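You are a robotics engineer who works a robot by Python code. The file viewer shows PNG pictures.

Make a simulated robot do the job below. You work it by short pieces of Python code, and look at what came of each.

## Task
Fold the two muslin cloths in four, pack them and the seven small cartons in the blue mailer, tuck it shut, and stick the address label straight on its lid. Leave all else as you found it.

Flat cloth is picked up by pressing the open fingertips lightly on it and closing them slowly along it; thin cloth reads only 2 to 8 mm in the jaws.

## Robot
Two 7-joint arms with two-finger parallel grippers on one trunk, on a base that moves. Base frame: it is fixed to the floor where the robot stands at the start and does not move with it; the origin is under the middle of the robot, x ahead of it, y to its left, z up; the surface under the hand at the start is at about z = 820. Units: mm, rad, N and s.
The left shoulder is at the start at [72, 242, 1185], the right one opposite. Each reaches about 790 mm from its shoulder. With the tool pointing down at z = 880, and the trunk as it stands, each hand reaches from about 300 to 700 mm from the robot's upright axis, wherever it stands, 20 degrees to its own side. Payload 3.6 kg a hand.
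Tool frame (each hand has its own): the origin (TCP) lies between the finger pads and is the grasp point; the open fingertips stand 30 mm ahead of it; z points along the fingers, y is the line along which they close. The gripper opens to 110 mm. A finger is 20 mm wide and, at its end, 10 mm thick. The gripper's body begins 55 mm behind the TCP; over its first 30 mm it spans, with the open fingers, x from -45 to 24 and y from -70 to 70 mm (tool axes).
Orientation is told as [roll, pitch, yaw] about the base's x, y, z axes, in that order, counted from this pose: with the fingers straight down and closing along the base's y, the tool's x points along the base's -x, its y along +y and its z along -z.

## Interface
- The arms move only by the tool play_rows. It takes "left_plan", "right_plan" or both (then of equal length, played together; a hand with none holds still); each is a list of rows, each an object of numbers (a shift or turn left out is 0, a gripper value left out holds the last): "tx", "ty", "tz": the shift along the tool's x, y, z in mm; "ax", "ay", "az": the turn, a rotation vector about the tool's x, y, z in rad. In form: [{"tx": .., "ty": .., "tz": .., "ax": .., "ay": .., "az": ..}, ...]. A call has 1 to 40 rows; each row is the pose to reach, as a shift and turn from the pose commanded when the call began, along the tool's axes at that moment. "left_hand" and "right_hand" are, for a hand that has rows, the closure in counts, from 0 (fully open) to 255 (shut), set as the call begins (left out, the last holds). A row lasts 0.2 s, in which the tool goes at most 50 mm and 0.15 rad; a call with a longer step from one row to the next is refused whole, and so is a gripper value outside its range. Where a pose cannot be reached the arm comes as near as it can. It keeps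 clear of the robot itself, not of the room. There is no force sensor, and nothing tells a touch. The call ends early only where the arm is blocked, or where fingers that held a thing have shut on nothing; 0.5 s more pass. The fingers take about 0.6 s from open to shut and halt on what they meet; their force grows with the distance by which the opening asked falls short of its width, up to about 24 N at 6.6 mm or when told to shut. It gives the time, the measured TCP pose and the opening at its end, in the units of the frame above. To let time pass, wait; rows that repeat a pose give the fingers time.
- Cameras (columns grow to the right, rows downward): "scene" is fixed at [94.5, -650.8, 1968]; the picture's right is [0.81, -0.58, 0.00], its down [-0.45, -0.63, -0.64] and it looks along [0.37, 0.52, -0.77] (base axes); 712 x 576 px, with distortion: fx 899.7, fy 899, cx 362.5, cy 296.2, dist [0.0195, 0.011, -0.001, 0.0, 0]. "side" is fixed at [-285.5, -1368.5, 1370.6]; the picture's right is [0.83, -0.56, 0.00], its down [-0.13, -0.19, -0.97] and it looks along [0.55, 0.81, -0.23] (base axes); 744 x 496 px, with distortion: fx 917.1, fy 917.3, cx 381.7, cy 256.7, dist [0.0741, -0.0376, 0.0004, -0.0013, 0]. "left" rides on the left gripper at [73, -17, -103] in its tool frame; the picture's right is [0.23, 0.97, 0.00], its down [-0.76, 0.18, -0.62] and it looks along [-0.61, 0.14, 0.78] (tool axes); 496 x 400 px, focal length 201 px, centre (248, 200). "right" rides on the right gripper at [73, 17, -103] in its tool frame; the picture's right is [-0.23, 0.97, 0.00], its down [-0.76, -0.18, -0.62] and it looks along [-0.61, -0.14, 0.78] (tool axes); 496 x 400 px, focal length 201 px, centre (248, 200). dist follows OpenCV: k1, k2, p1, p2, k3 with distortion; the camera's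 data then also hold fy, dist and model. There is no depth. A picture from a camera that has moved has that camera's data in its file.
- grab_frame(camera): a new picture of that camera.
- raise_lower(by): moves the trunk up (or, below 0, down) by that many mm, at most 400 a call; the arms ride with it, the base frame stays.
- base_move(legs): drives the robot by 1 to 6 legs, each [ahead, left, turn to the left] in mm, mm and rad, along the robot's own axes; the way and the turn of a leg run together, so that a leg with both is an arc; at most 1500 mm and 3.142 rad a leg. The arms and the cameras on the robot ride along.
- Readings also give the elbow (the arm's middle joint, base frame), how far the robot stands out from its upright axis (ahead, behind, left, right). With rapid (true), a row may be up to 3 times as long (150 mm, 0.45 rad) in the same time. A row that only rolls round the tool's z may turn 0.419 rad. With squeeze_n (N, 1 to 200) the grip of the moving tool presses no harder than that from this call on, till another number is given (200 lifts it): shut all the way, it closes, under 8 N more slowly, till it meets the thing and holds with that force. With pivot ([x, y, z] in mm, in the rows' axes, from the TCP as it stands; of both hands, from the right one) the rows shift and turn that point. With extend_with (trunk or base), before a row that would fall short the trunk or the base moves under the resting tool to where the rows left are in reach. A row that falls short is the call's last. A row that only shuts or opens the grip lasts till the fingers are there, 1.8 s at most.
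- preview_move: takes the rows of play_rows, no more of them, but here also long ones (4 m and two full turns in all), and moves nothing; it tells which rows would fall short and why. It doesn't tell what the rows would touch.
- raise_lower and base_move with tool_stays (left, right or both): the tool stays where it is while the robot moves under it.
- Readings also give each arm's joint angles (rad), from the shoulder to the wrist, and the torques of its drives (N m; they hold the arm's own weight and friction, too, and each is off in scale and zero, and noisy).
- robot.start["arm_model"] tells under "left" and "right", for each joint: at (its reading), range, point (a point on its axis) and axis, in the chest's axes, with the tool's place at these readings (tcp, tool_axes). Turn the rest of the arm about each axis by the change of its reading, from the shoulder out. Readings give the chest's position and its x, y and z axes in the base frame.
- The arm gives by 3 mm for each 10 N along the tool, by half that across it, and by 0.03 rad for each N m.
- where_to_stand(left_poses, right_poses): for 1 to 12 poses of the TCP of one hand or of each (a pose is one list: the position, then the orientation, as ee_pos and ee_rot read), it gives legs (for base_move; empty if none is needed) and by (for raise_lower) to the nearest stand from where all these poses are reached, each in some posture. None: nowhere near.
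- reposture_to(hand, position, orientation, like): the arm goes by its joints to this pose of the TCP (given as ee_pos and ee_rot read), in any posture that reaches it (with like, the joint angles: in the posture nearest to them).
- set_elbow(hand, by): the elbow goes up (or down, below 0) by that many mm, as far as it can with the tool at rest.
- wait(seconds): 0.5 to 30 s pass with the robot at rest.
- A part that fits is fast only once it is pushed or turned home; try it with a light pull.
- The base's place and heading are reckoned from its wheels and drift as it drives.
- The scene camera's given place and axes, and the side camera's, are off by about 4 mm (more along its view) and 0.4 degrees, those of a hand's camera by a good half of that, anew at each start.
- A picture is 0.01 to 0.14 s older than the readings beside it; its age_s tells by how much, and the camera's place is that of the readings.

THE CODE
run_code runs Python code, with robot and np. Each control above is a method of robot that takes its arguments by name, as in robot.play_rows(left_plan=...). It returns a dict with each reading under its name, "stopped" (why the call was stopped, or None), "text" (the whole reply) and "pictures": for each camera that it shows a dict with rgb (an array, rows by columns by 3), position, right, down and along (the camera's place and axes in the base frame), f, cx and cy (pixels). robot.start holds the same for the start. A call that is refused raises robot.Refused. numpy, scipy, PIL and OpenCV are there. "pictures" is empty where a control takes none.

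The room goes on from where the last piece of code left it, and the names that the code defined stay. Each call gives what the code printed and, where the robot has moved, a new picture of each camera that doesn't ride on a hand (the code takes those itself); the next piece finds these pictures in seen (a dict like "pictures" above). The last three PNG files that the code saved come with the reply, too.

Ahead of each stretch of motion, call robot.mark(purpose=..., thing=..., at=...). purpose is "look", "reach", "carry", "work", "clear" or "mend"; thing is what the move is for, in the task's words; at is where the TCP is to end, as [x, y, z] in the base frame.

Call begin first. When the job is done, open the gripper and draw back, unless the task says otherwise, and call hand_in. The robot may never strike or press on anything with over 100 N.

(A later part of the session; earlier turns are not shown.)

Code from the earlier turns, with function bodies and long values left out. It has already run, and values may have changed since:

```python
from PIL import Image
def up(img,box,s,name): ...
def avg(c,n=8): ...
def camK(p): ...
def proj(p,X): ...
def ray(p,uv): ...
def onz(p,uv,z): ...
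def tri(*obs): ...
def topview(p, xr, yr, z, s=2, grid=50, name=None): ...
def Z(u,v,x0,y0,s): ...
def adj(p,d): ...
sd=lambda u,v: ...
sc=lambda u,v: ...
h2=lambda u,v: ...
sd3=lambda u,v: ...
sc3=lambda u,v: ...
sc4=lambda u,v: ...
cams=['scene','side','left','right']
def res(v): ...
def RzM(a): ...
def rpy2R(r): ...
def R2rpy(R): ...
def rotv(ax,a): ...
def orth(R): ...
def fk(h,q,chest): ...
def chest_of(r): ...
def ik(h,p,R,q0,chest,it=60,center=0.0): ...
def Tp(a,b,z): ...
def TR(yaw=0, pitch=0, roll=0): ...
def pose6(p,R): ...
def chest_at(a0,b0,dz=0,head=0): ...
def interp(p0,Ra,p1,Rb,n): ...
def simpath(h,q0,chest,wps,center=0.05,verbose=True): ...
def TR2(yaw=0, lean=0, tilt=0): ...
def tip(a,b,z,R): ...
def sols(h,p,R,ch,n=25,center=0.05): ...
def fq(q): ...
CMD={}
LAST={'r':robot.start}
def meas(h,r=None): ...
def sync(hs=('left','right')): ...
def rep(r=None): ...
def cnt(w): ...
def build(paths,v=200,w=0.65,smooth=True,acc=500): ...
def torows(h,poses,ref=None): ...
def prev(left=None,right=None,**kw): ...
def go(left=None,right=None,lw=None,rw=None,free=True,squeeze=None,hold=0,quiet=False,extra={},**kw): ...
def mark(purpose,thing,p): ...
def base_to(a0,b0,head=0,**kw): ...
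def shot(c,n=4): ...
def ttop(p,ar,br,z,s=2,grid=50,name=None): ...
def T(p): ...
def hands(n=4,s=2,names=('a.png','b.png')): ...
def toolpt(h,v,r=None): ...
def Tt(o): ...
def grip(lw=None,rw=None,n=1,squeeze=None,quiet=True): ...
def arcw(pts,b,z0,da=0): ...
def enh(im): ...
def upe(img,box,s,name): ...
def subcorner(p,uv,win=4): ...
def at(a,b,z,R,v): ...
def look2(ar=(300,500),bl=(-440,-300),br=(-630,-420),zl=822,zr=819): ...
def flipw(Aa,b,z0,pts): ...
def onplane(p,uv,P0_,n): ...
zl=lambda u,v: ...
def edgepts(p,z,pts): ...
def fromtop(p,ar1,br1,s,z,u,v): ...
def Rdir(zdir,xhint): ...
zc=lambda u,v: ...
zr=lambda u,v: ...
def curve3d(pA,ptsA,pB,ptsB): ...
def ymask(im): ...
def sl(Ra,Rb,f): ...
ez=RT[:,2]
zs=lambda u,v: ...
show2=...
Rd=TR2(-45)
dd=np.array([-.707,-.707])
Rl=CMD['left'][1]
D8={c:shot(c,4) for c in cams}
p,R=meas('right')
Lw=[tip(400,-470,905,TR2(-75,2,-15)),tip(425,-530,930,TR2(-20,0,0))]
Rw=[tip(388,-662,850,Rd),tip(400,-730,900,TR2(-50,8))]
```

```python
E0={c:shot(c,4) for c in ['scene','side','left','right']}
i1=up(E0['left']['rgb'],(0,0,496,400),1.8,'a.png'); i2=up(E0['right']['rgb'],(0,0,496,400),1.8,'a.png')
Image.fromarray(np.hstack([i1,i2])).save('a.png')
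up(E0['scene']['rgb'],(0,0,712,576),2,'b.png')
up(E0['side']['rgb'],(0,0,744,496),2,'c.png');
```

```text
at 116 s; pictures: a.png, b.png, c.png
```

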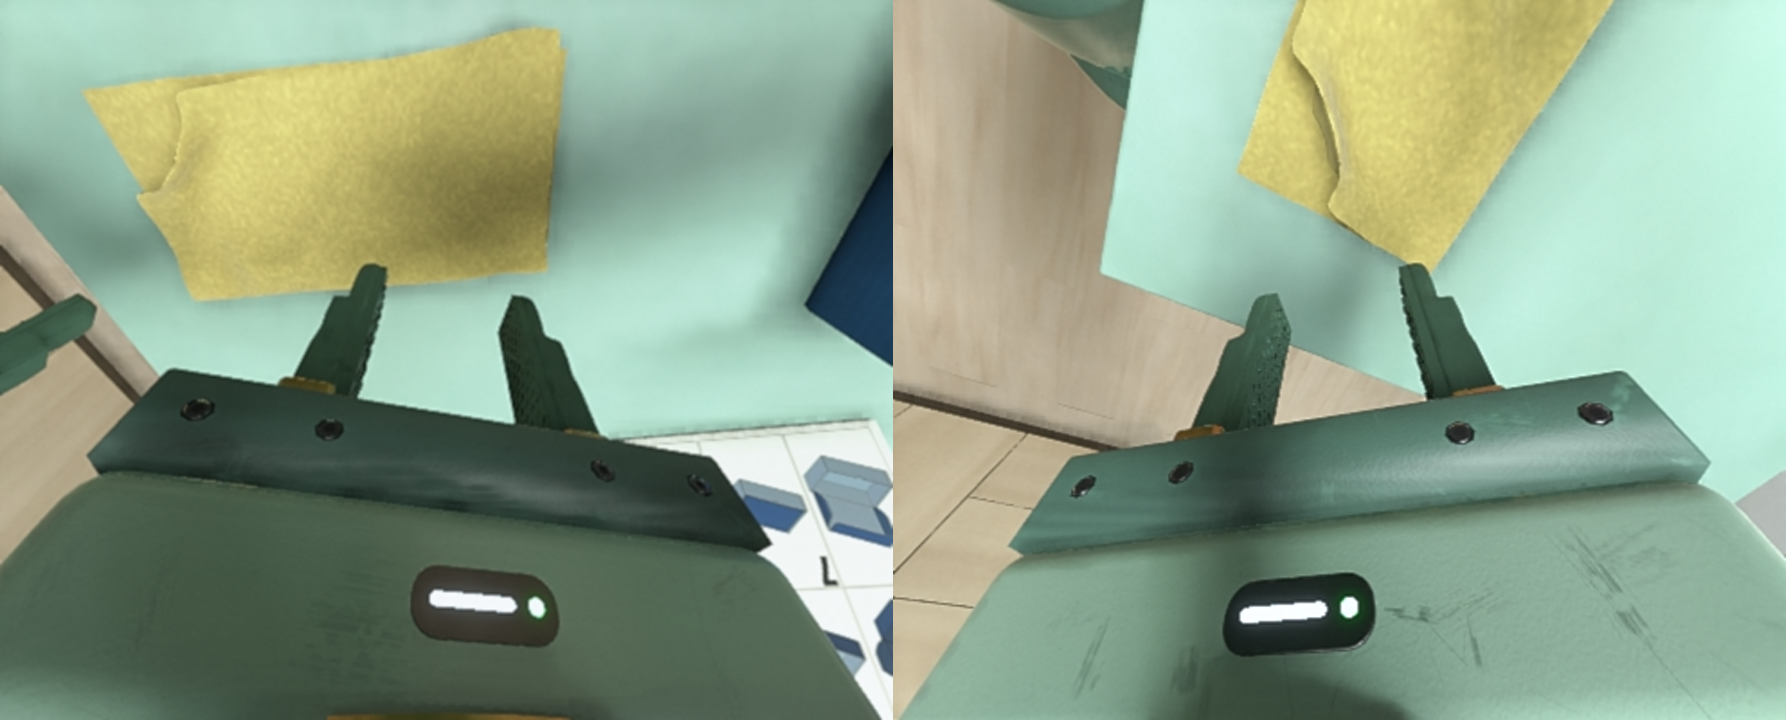

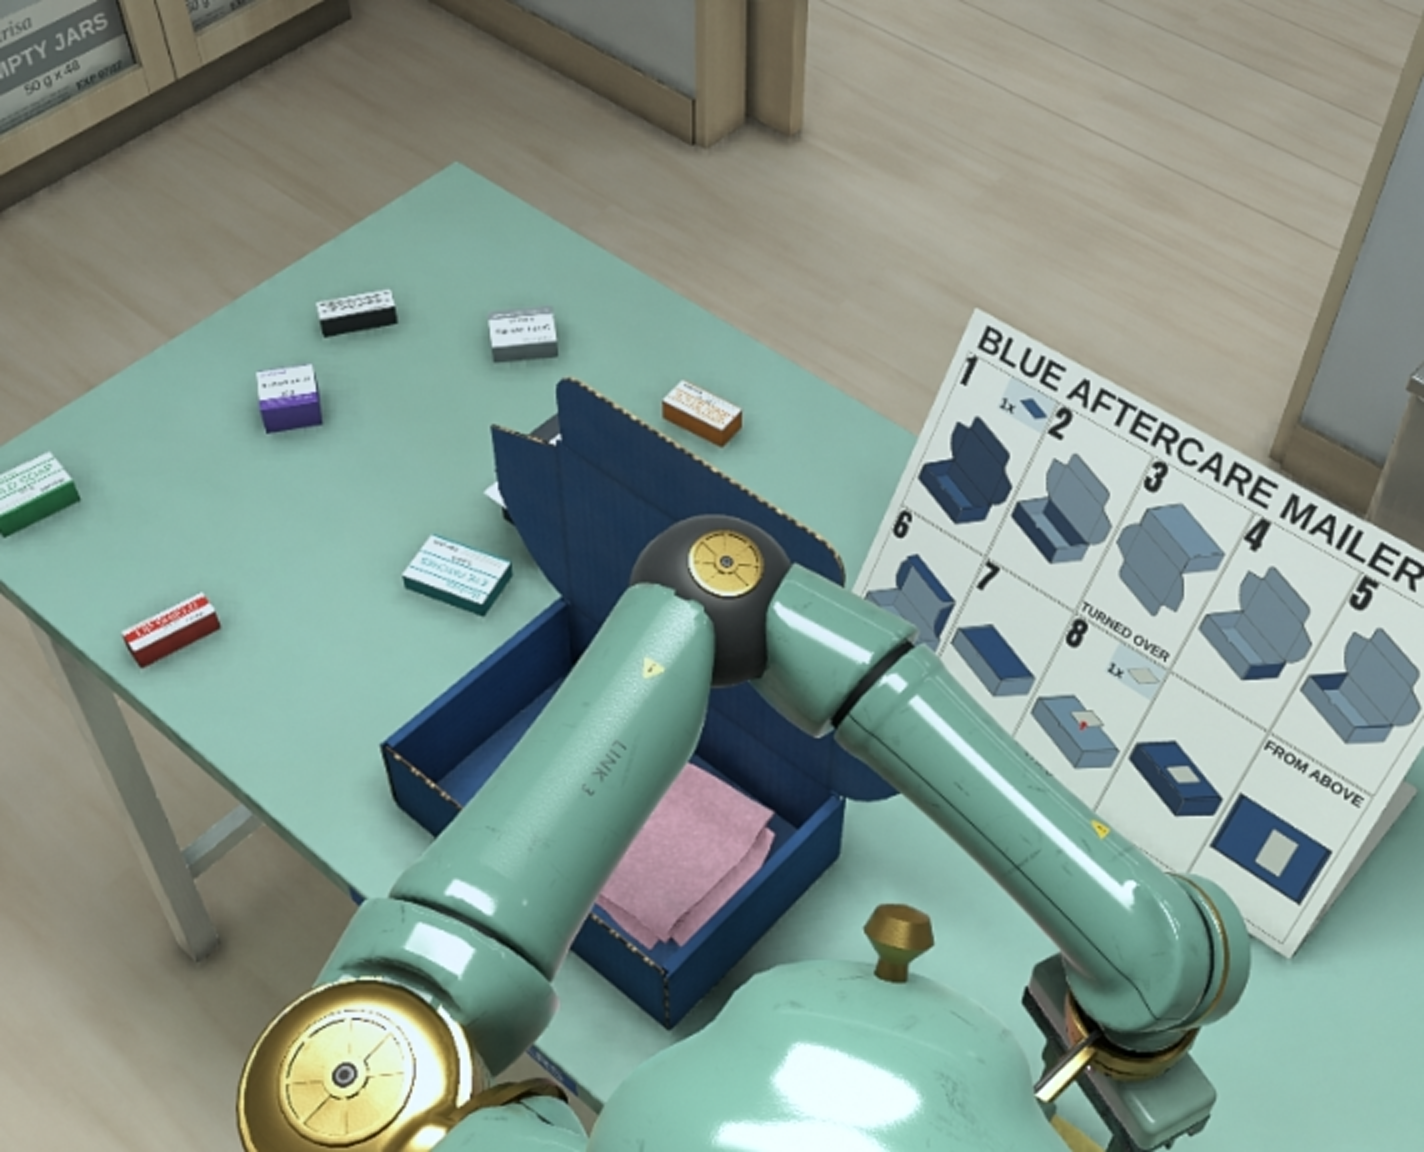

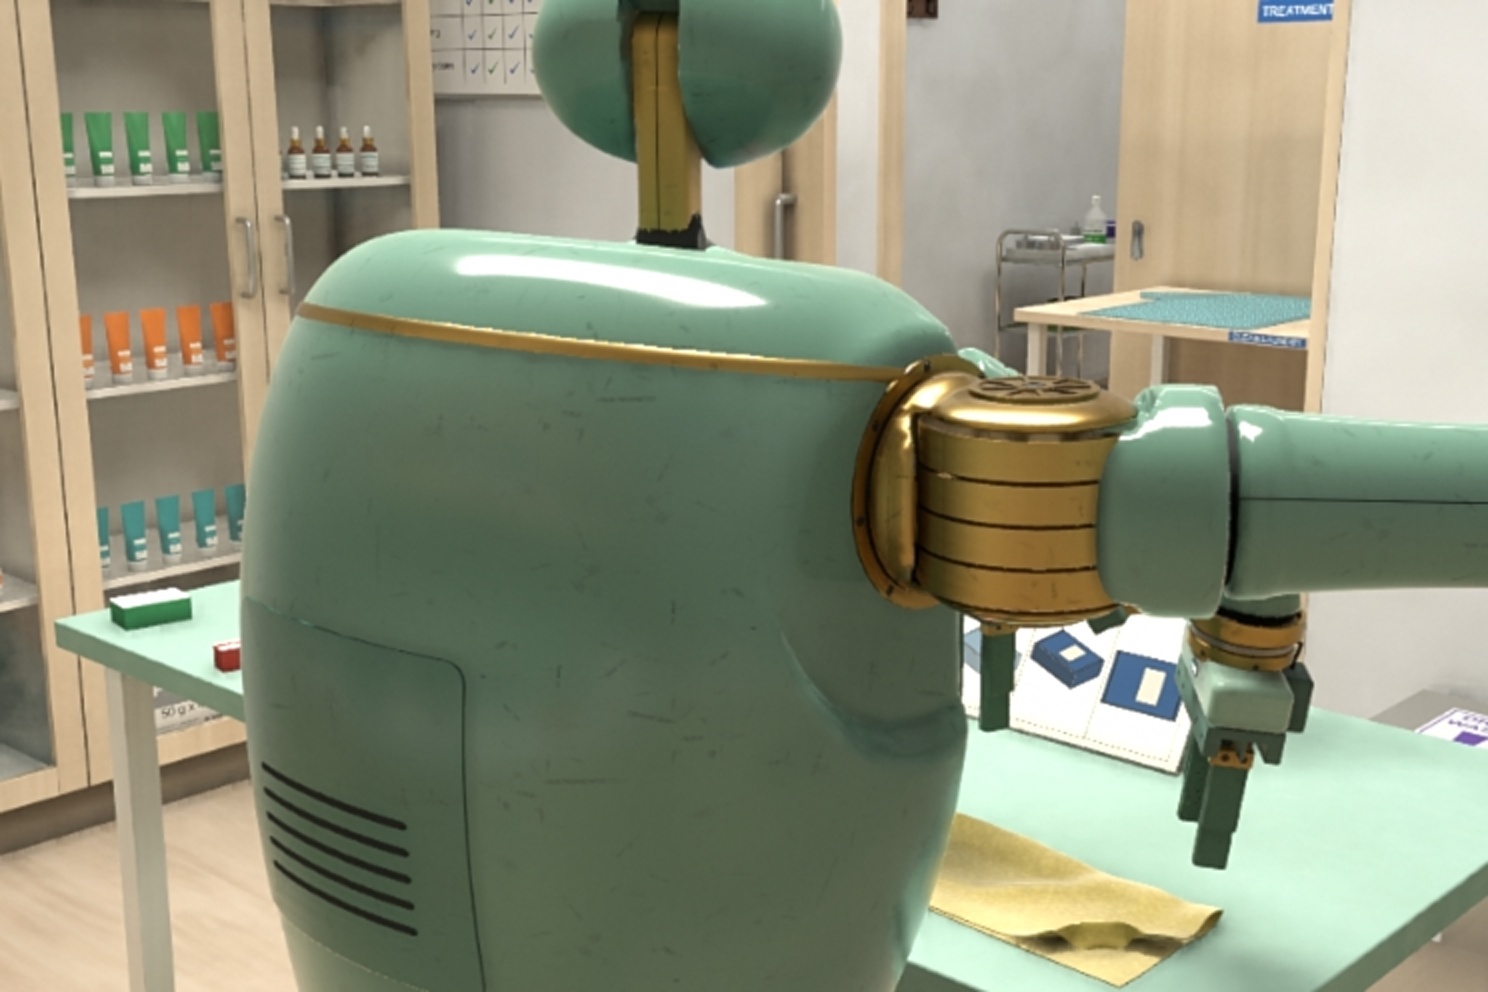

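```python
E0={c:shot(c,10) for c in ['scene','side','left','right']}
i1=upe(E0['left']['rgb'],(30,20,180,170),6,'a.png'); i2=upe(E0['right']['rgb'],(170,0,320,150),6,'a.png')
Image.fromarray(np.hstack([i1,i2])).save('a.png')
upe(E0['side']['rgb'],(490,430,630,496),11,'b.png')
i1=ttop(E0['left'],(310,490),(-750,-440),820,s=3.5); i2=ttop(E0['right'],(310,490),(-750,-600),820,s=3.5); Image.fromarray(np.hstack([i1,i2])).save('c.png')
```

```text
at 116 s; pictures: a.png, b.png, c.png
```

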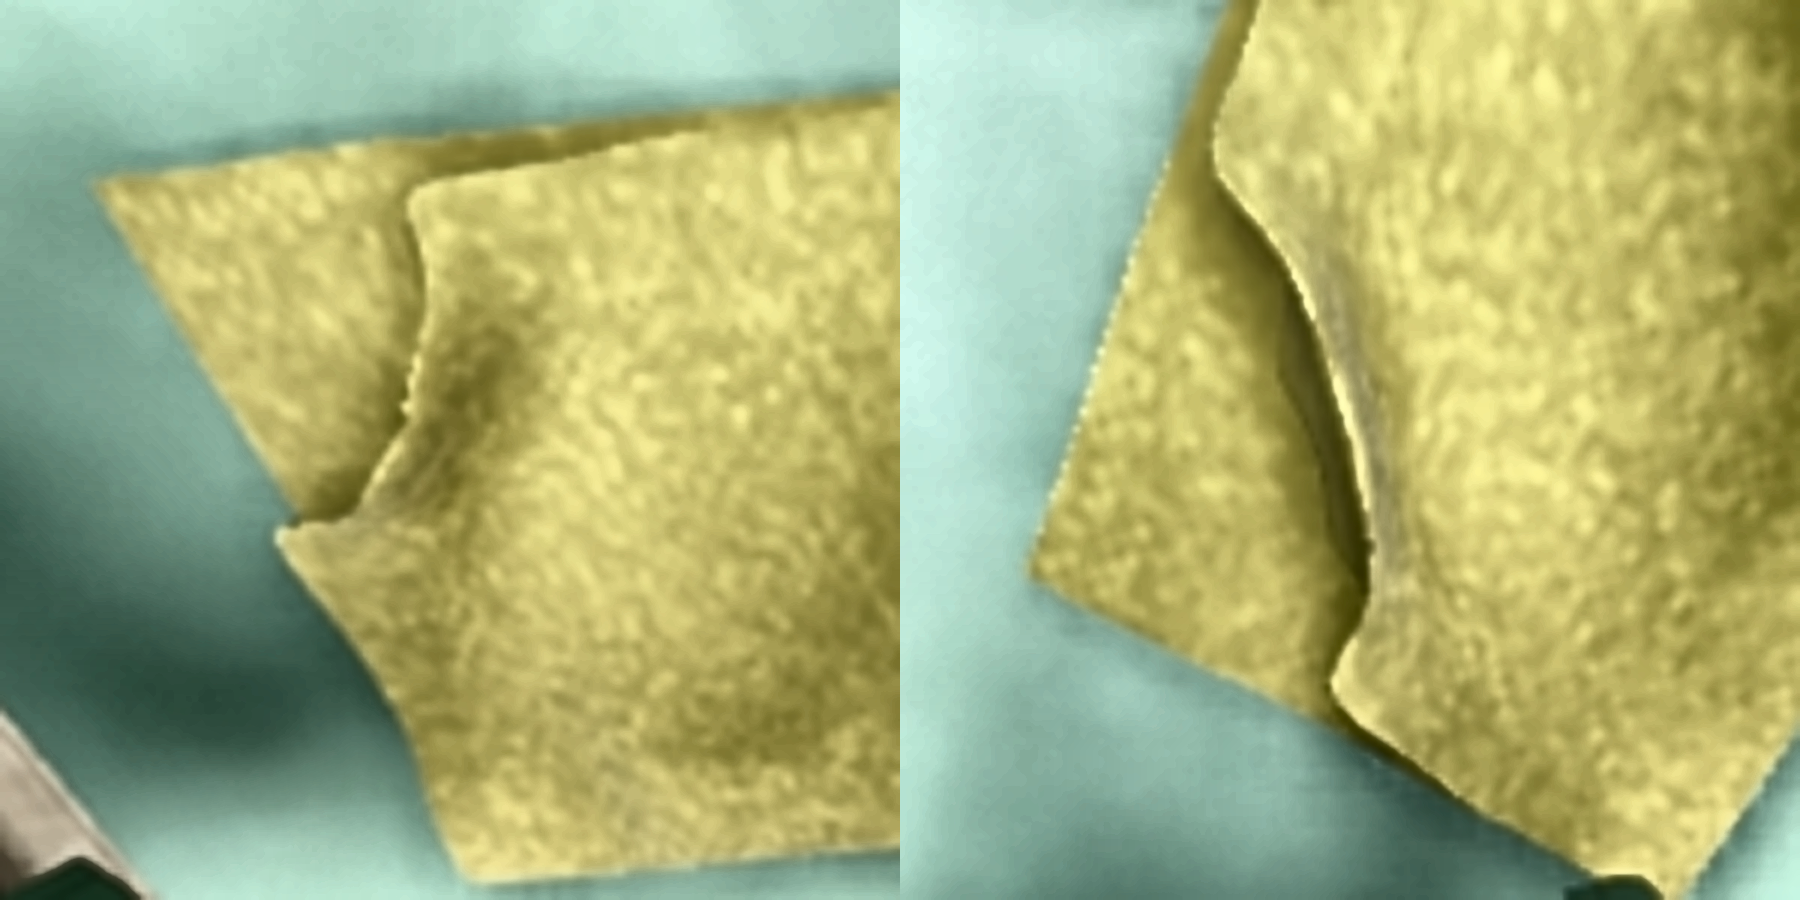

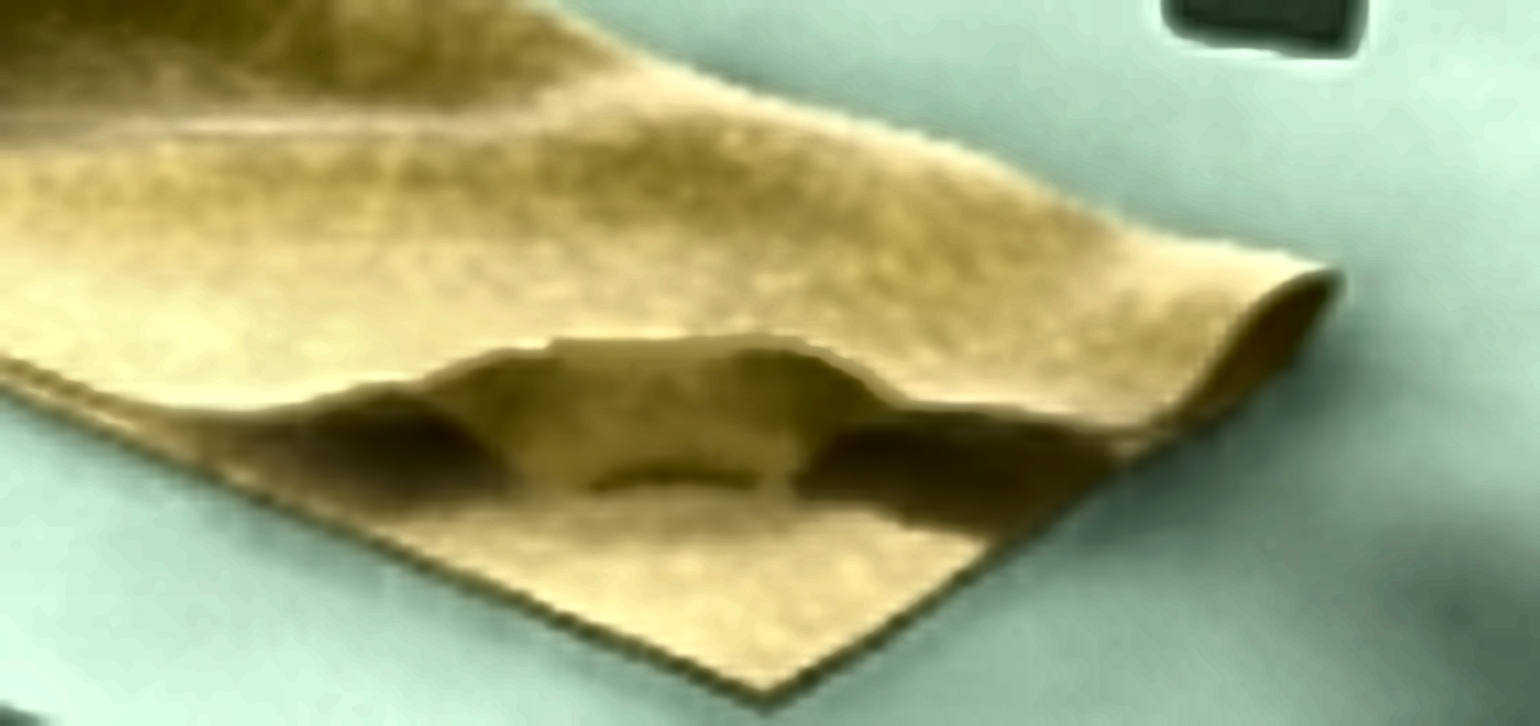

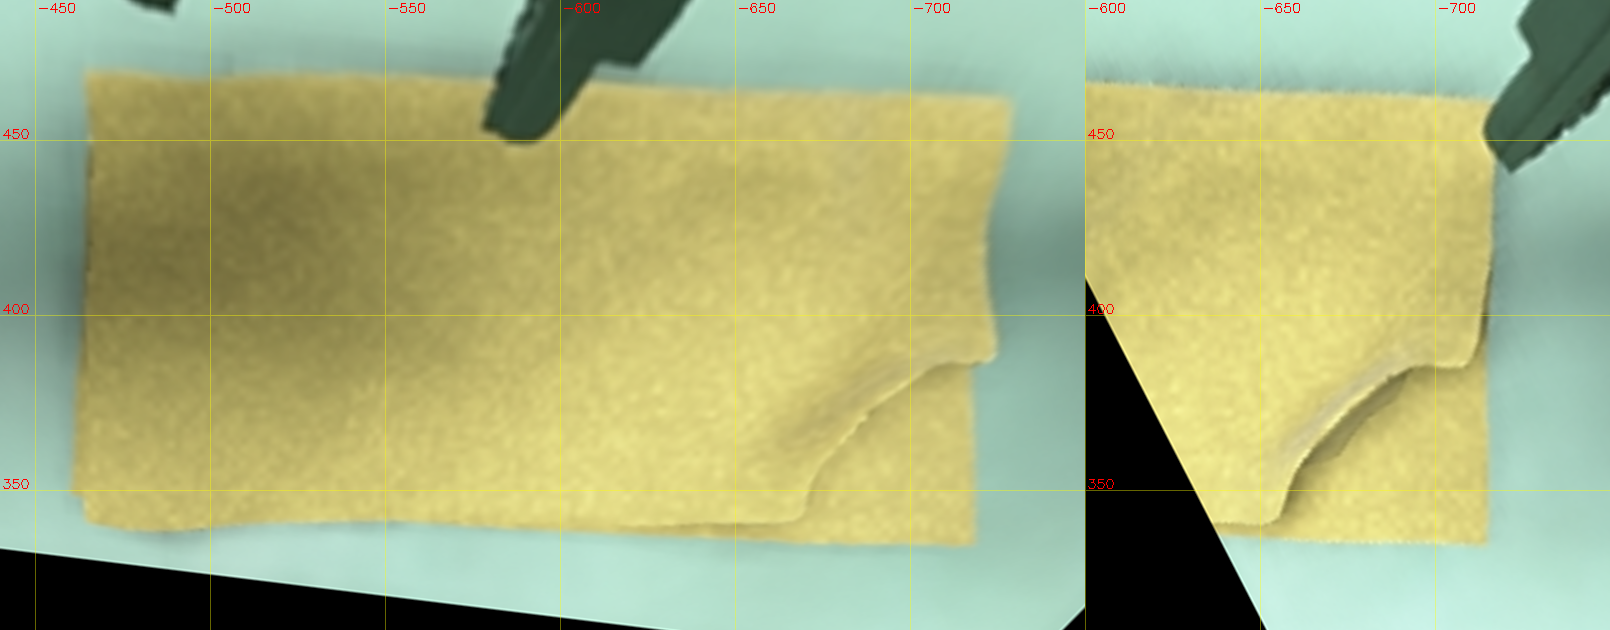

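```python
Ry=TR2(-1.3)
Lp=[tip(404,-584,868,TR2(-4)),tip(401,-591,838,Ry),tip(401,-591,820.2,Ry)]
Rp=[tip(397,-750,912,TR2(-50,8)),tip(395,-762,920,TR2(-50,8)),tip(395,-765,922,TR2(-50,8))]
if prev(left=Lp,right=Rp,v=[150,110,45]):
    mark('reach','yellow muslin cloth',Lp[-1][0])
    go(left=Lp,right=Rp,lw=78,v=[150,110,45],free=False)
    mark('work','yellow muslin cloth',Lp[-1][0])
    for w in [65,52,39,27,16]:
        grip(lw=w)
    rep()
    E1={c:shot(c,6) for c in ['side','left','right']}
    i1=upe(E1['left']['rgb'],(100,0,400,260),3.2,'a.png'); i2=upe(E1['right']['rgb'],(140,0,400,260),3.2,'a.png')
    Image.fromarray(np.hstack([i1,i2])).save('a.png')
    upe(E1['side']['rgb'],(440,370,640,496),7,'b.png')
```

```text
rows 7 | every row is in reach
t 117.5 stopped: None
left  tcp [ 401.1 -590.8  852.4] tip [ 401.  -590.8  822.4] w 77.9 q  1.65  0.06 -1.97  1.74  1.83 -1.40  2.10 elbow [ 412.7 -323.2 1154.1] dev [0.1 0.2 2.2] [-0.1  0.2 -0. ]
right tcp [ 394.8 -768.9  951.9] tip [ 394.7 -764.7  922.2] w 48.2 q  1.80  1.05 -1.84  2.31 -2.06  1.50 -1.46 elbow [  281.8 -1055.4  1193.9] dev [-0.2  0.2  0.2] [0.  0.3 0.1]
t 118.5 w 63.6 48.2 None
t 119.2 w 50.8 48.2 None
t 120.0 w 38.5 48.2 None
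t 120.6 w 26.2 48.2 None
t 121.2 w 14.3 48.2 None
t 121.2 stopped: None
left  tcp [ 400.8 -590.6  852.3] tip [ 400.8 -590.7  822.3] w 14.3 q  1.65  0.06 -1.97  1.75  1.82 -1.40  2.10 elbow [ 413.1 -323.3 1153.8] dev [-0.2  0.4  2.1] [-0.2  0.1  0.1]
right tcp [ 394.9 -769.   951.7] tip [ 394.8 -764.8  922. ] w 48.2 q  1.80  1.05 -1.84  2.31 -2.06  1.50 -1.46 elbow [  281.8 -1055.4  1193.9] dev [-0.1  0.2 -0. ] [0.  0.3 0.1]
at 121 s; pictures: scene, side, a.png, b.png
```

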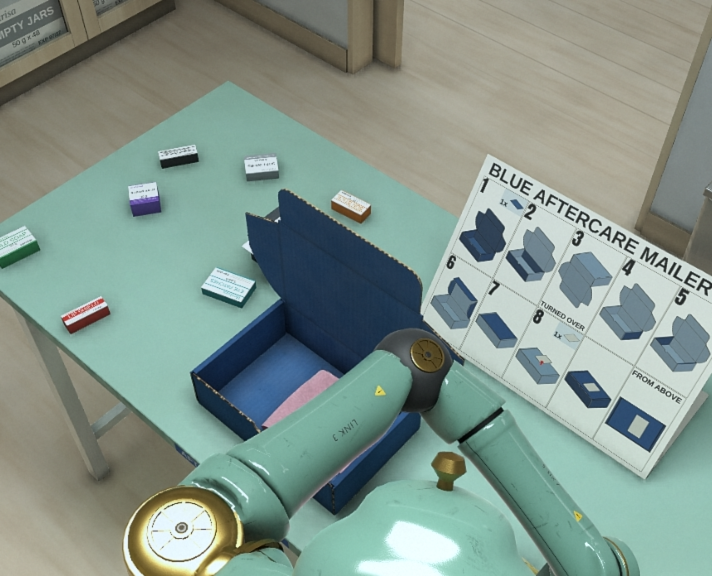

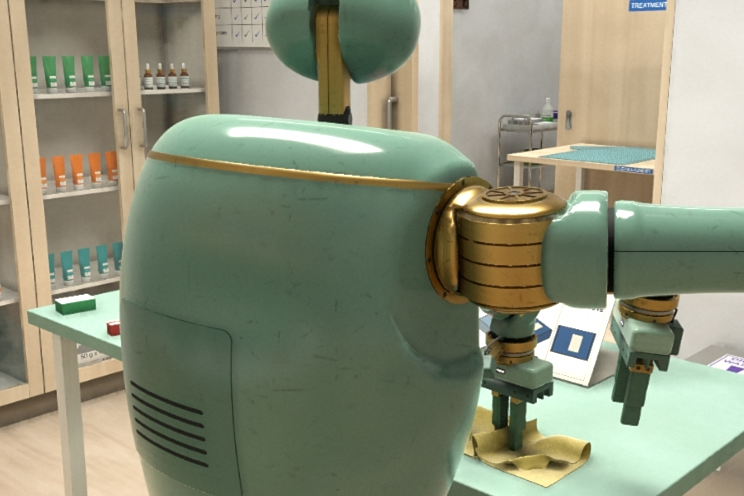

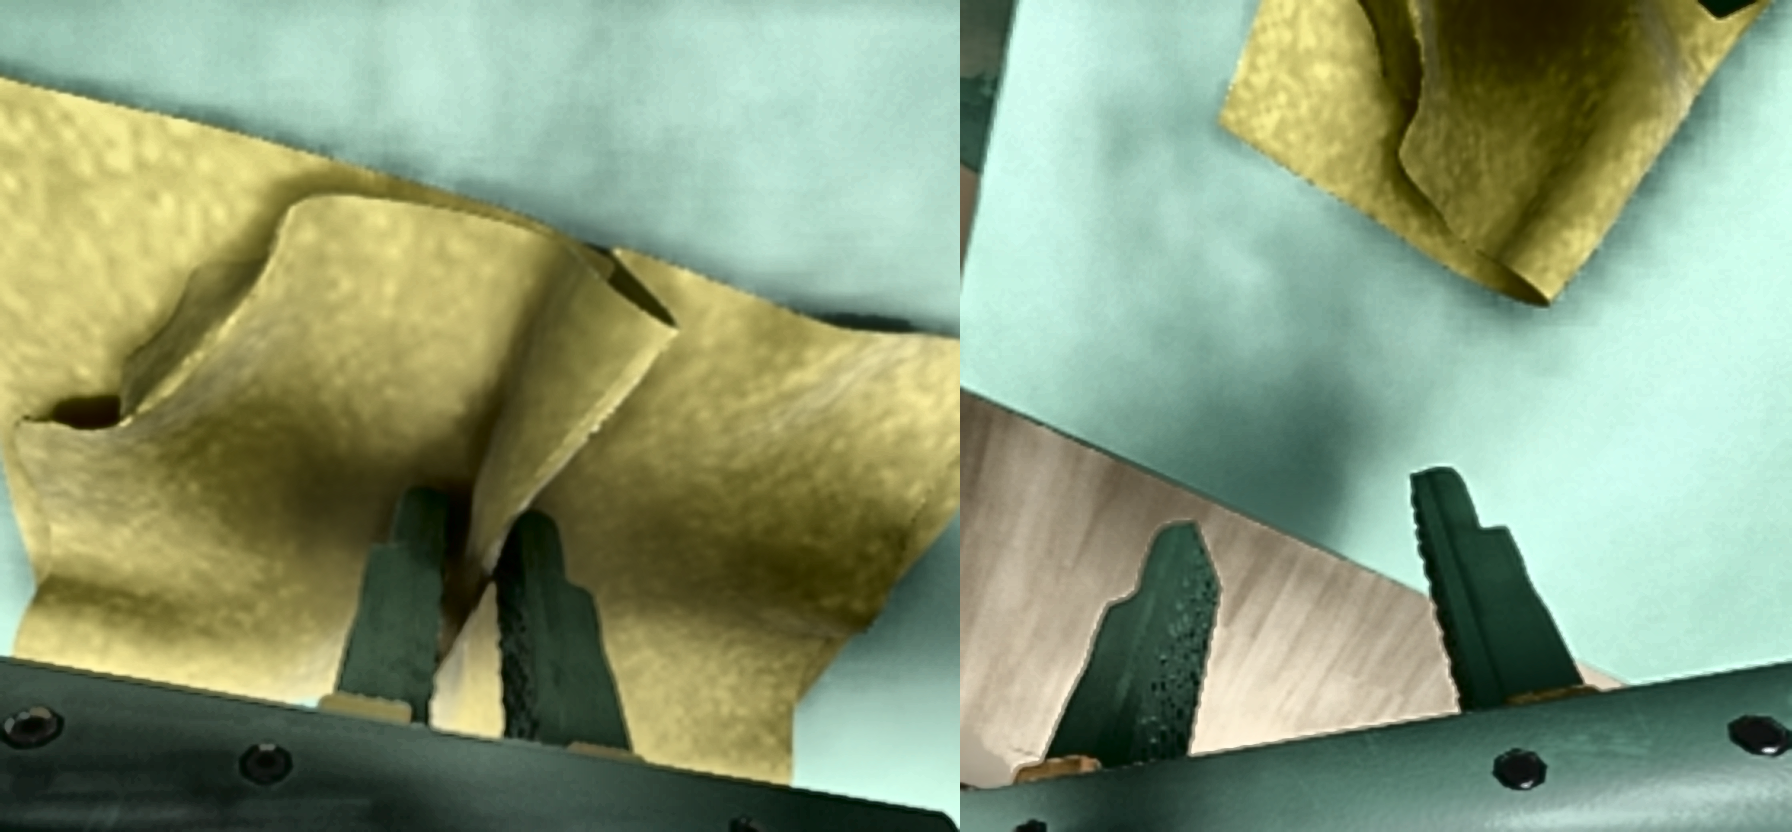

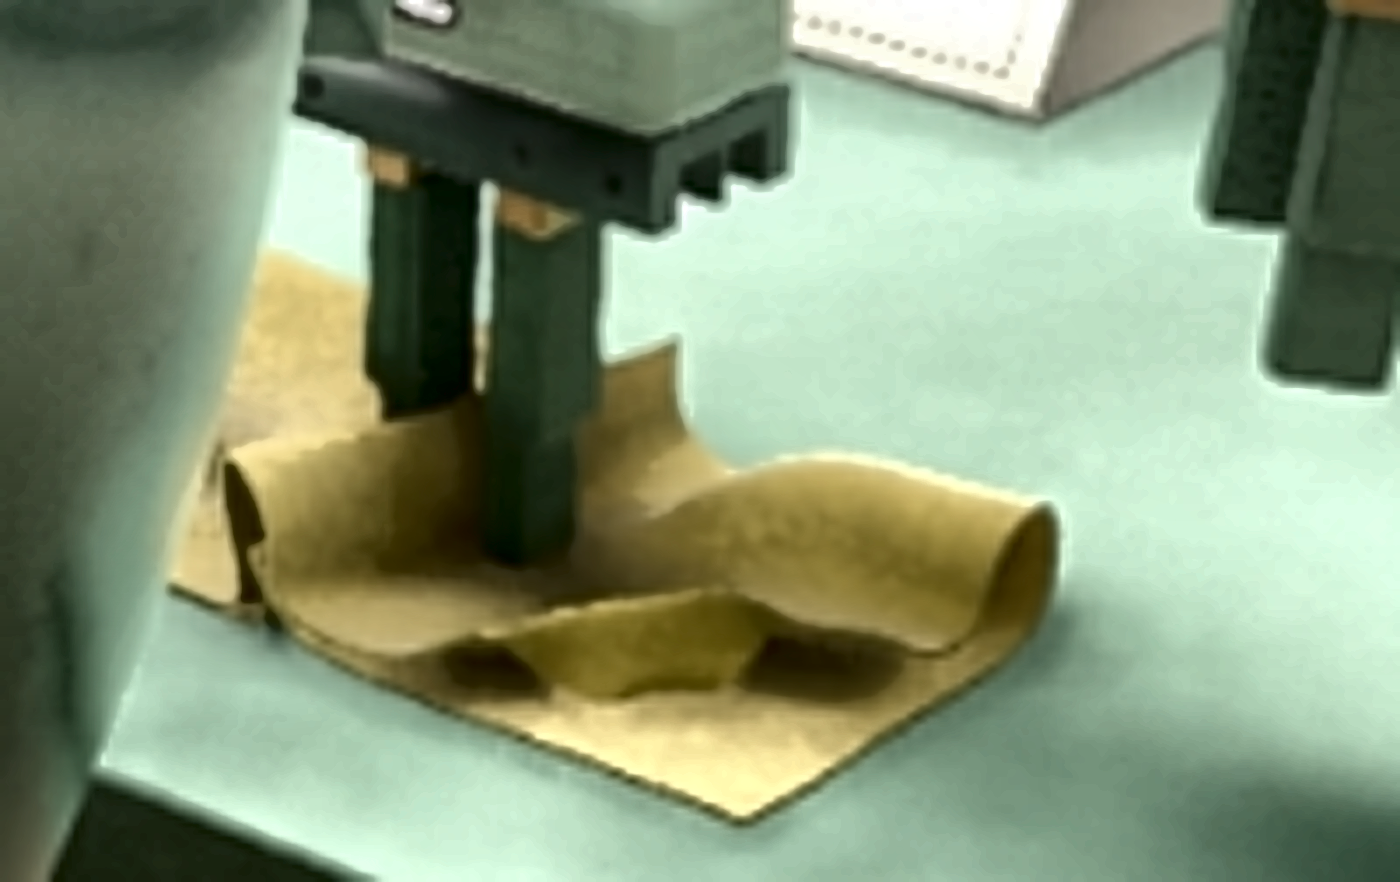

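```python
i1=ttop(E1['left'],(310,490),(-730,-450),820,s=3.5); i2=ttop(E1['right'],(310,490),(-750,-600),818,s=3.5); Image.fromarray(np.hstack([i1,i2])).save('a.png')
upe(E1['left']['rgb'],(0,0,496,260),3.4,'b.png')
upe(shot('side',16)['rgb'],(460,410,540,470),18,'c.png');
```

```text
at 121 s; pictures: a.png, b.png, c.png
```

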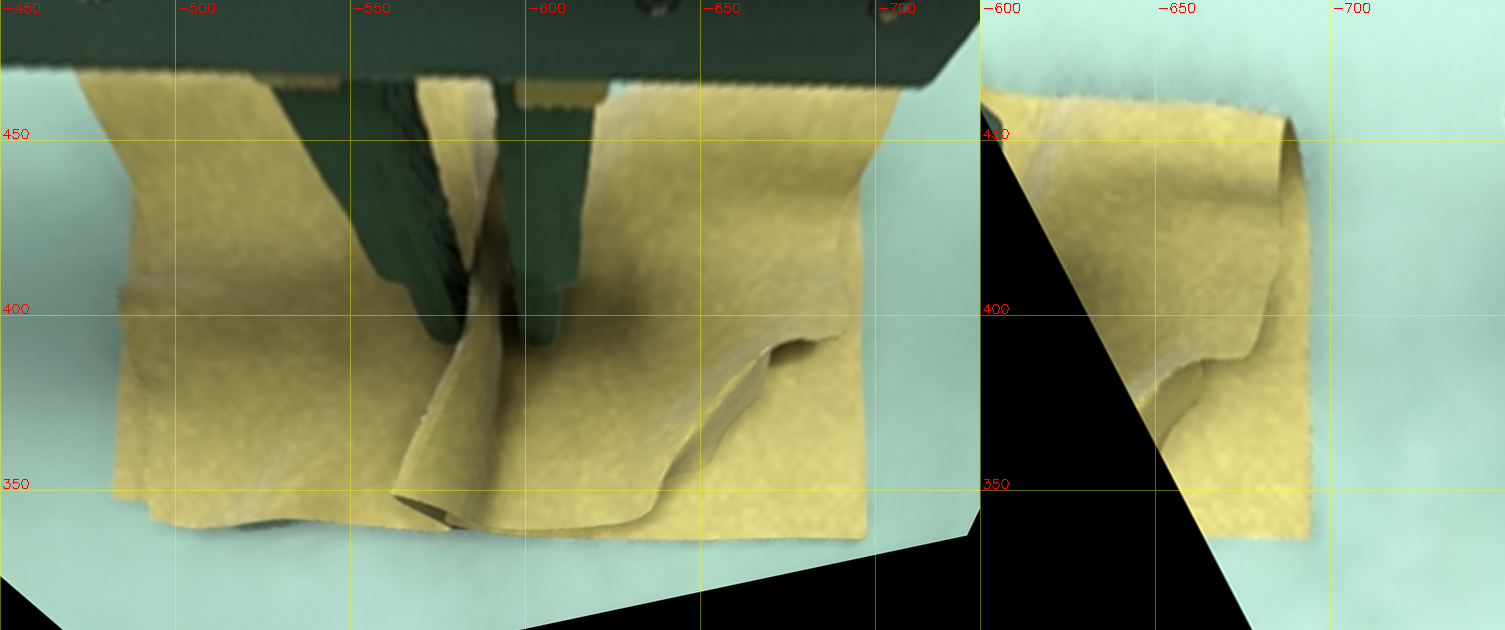

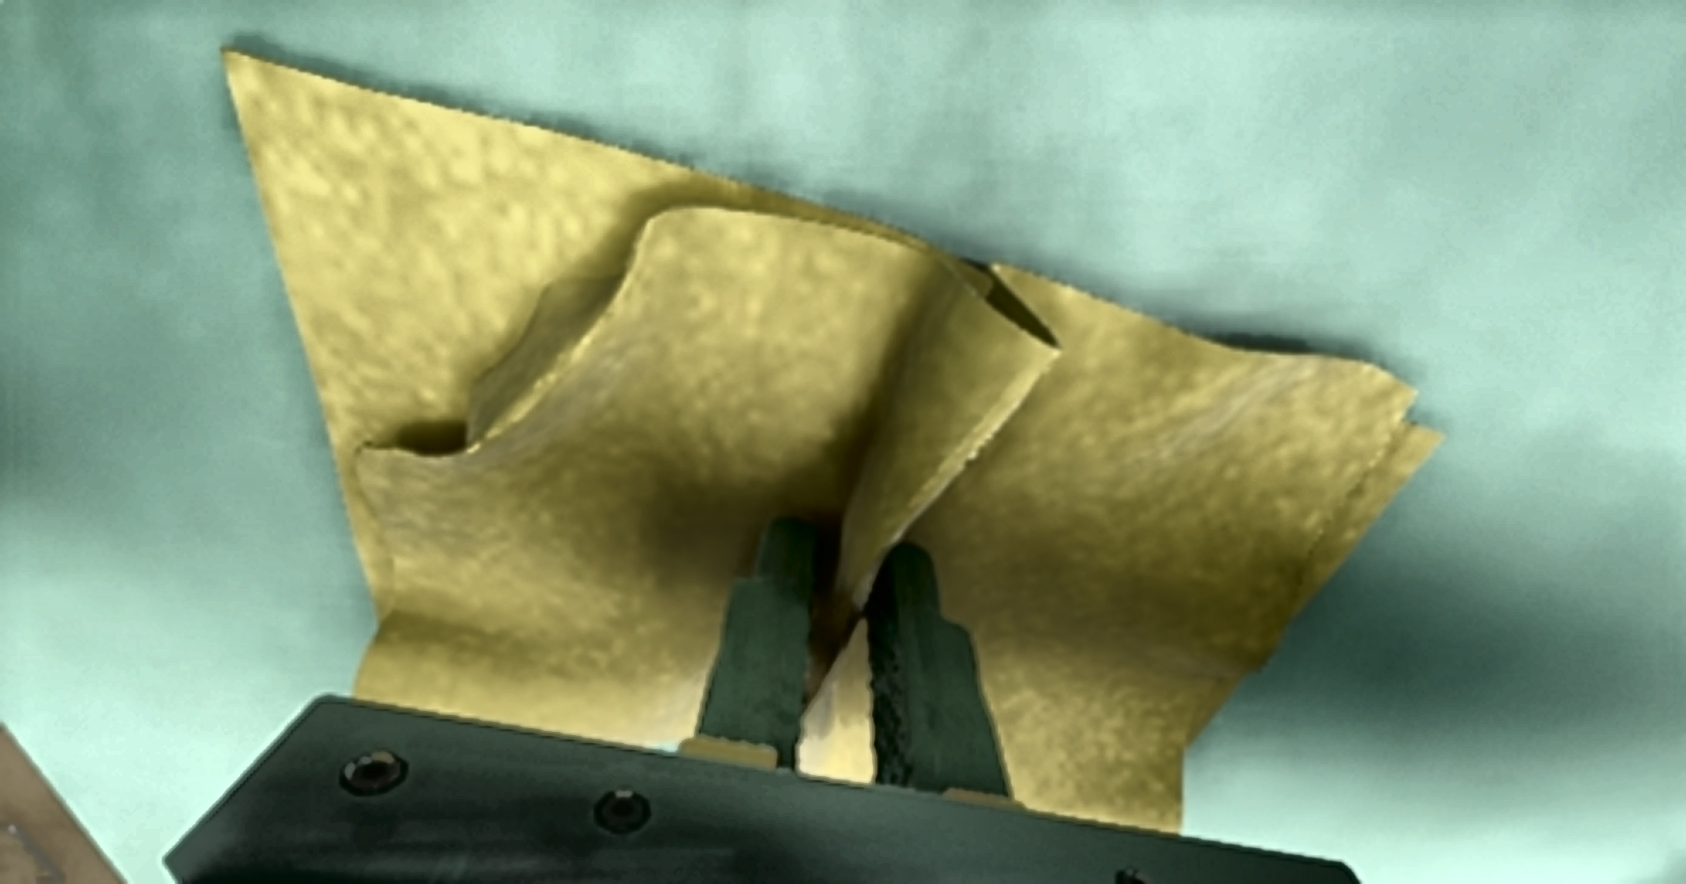

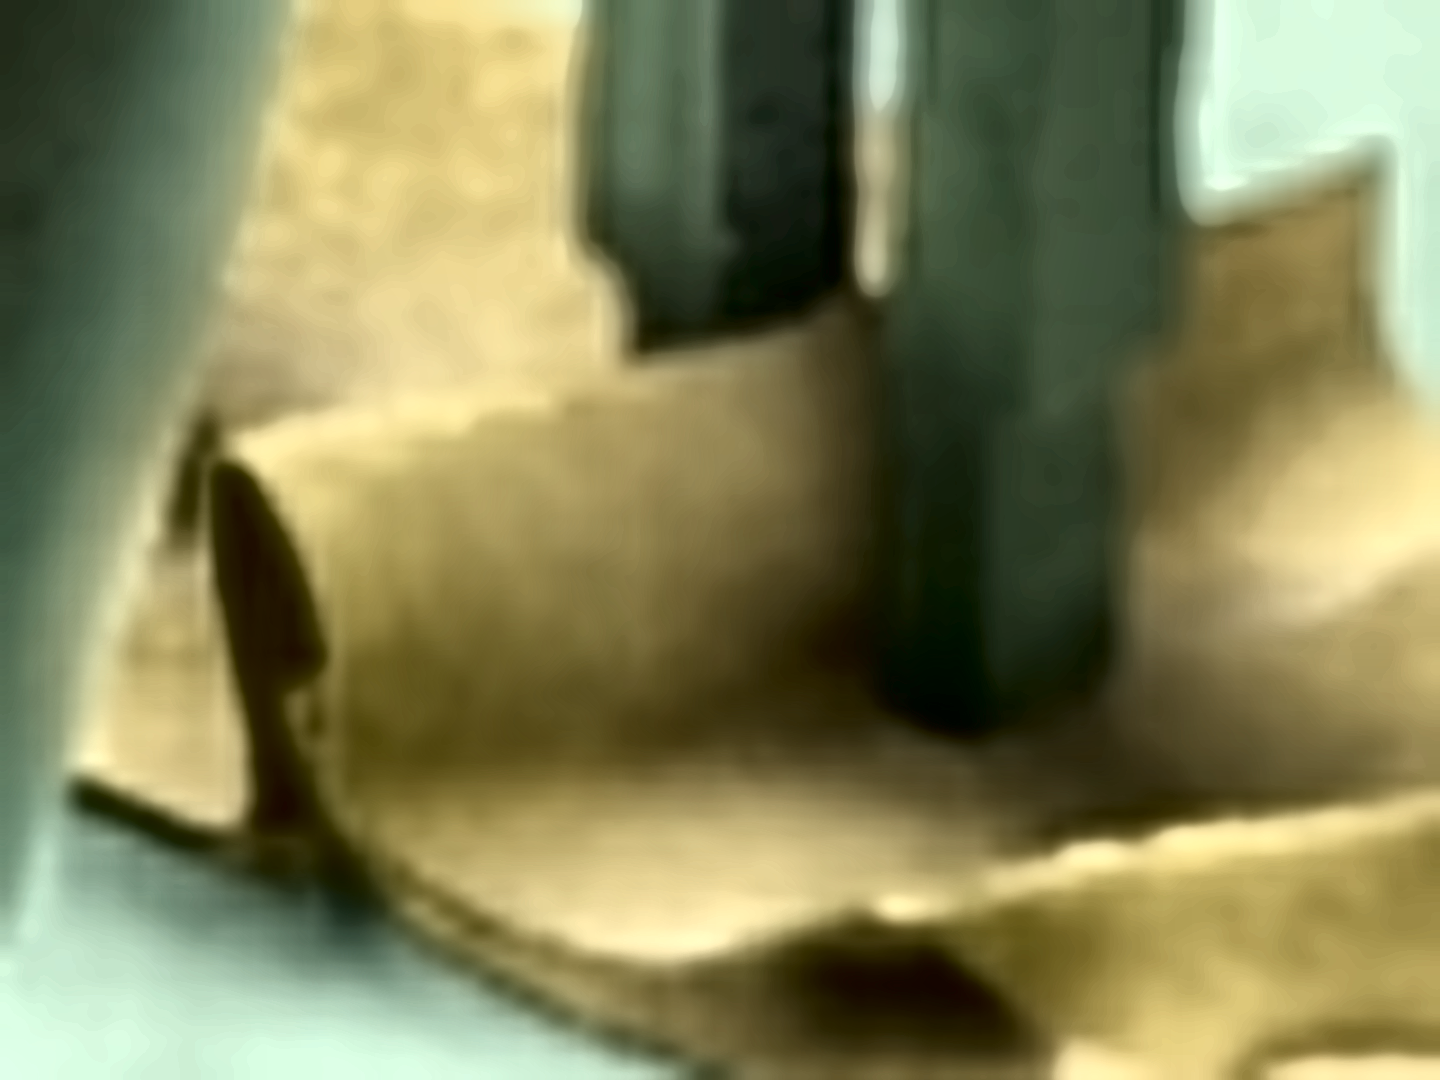

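```python
grip(lw=0,n=3,squeeze=12); rep()
E2={c:shot(c,6) for c in ['side','left']}
upe(E2['left']['rgb'],(100,0,400,260),4,'a.png'); upe(E2['side']['rgb'],(440,370,640,496),7,'b.png');
```

```text
t 122.7 w 3.3 48.2 None
t 122.7 stopped: None
left  tcp [ 400.7 -590.5  852.3] tip [ 400.6 -590.6  822.3] w 3.3 q  1.65  0.06 -1.97  1.74  1.83 -1.40  2.10 elbow [ 413.1 -323.3 1153.8] dev [-0.3  0.5  2.1] [-0.2  0.2  0.2]
right tcp [ 394.9 -769.   951.7] tip [ 394.8 -764.8  922. ] w 48.2 q  1.80  1.05 -1.84  2.31 -2.07  1.50 -1.46 elbow [  281.8 -1055.4  1193.9] dev [-0.1  0.2 -0. ] [0.  0.3 0.1]
at 123 s; pictures: scene, side, a.png, b.png
```

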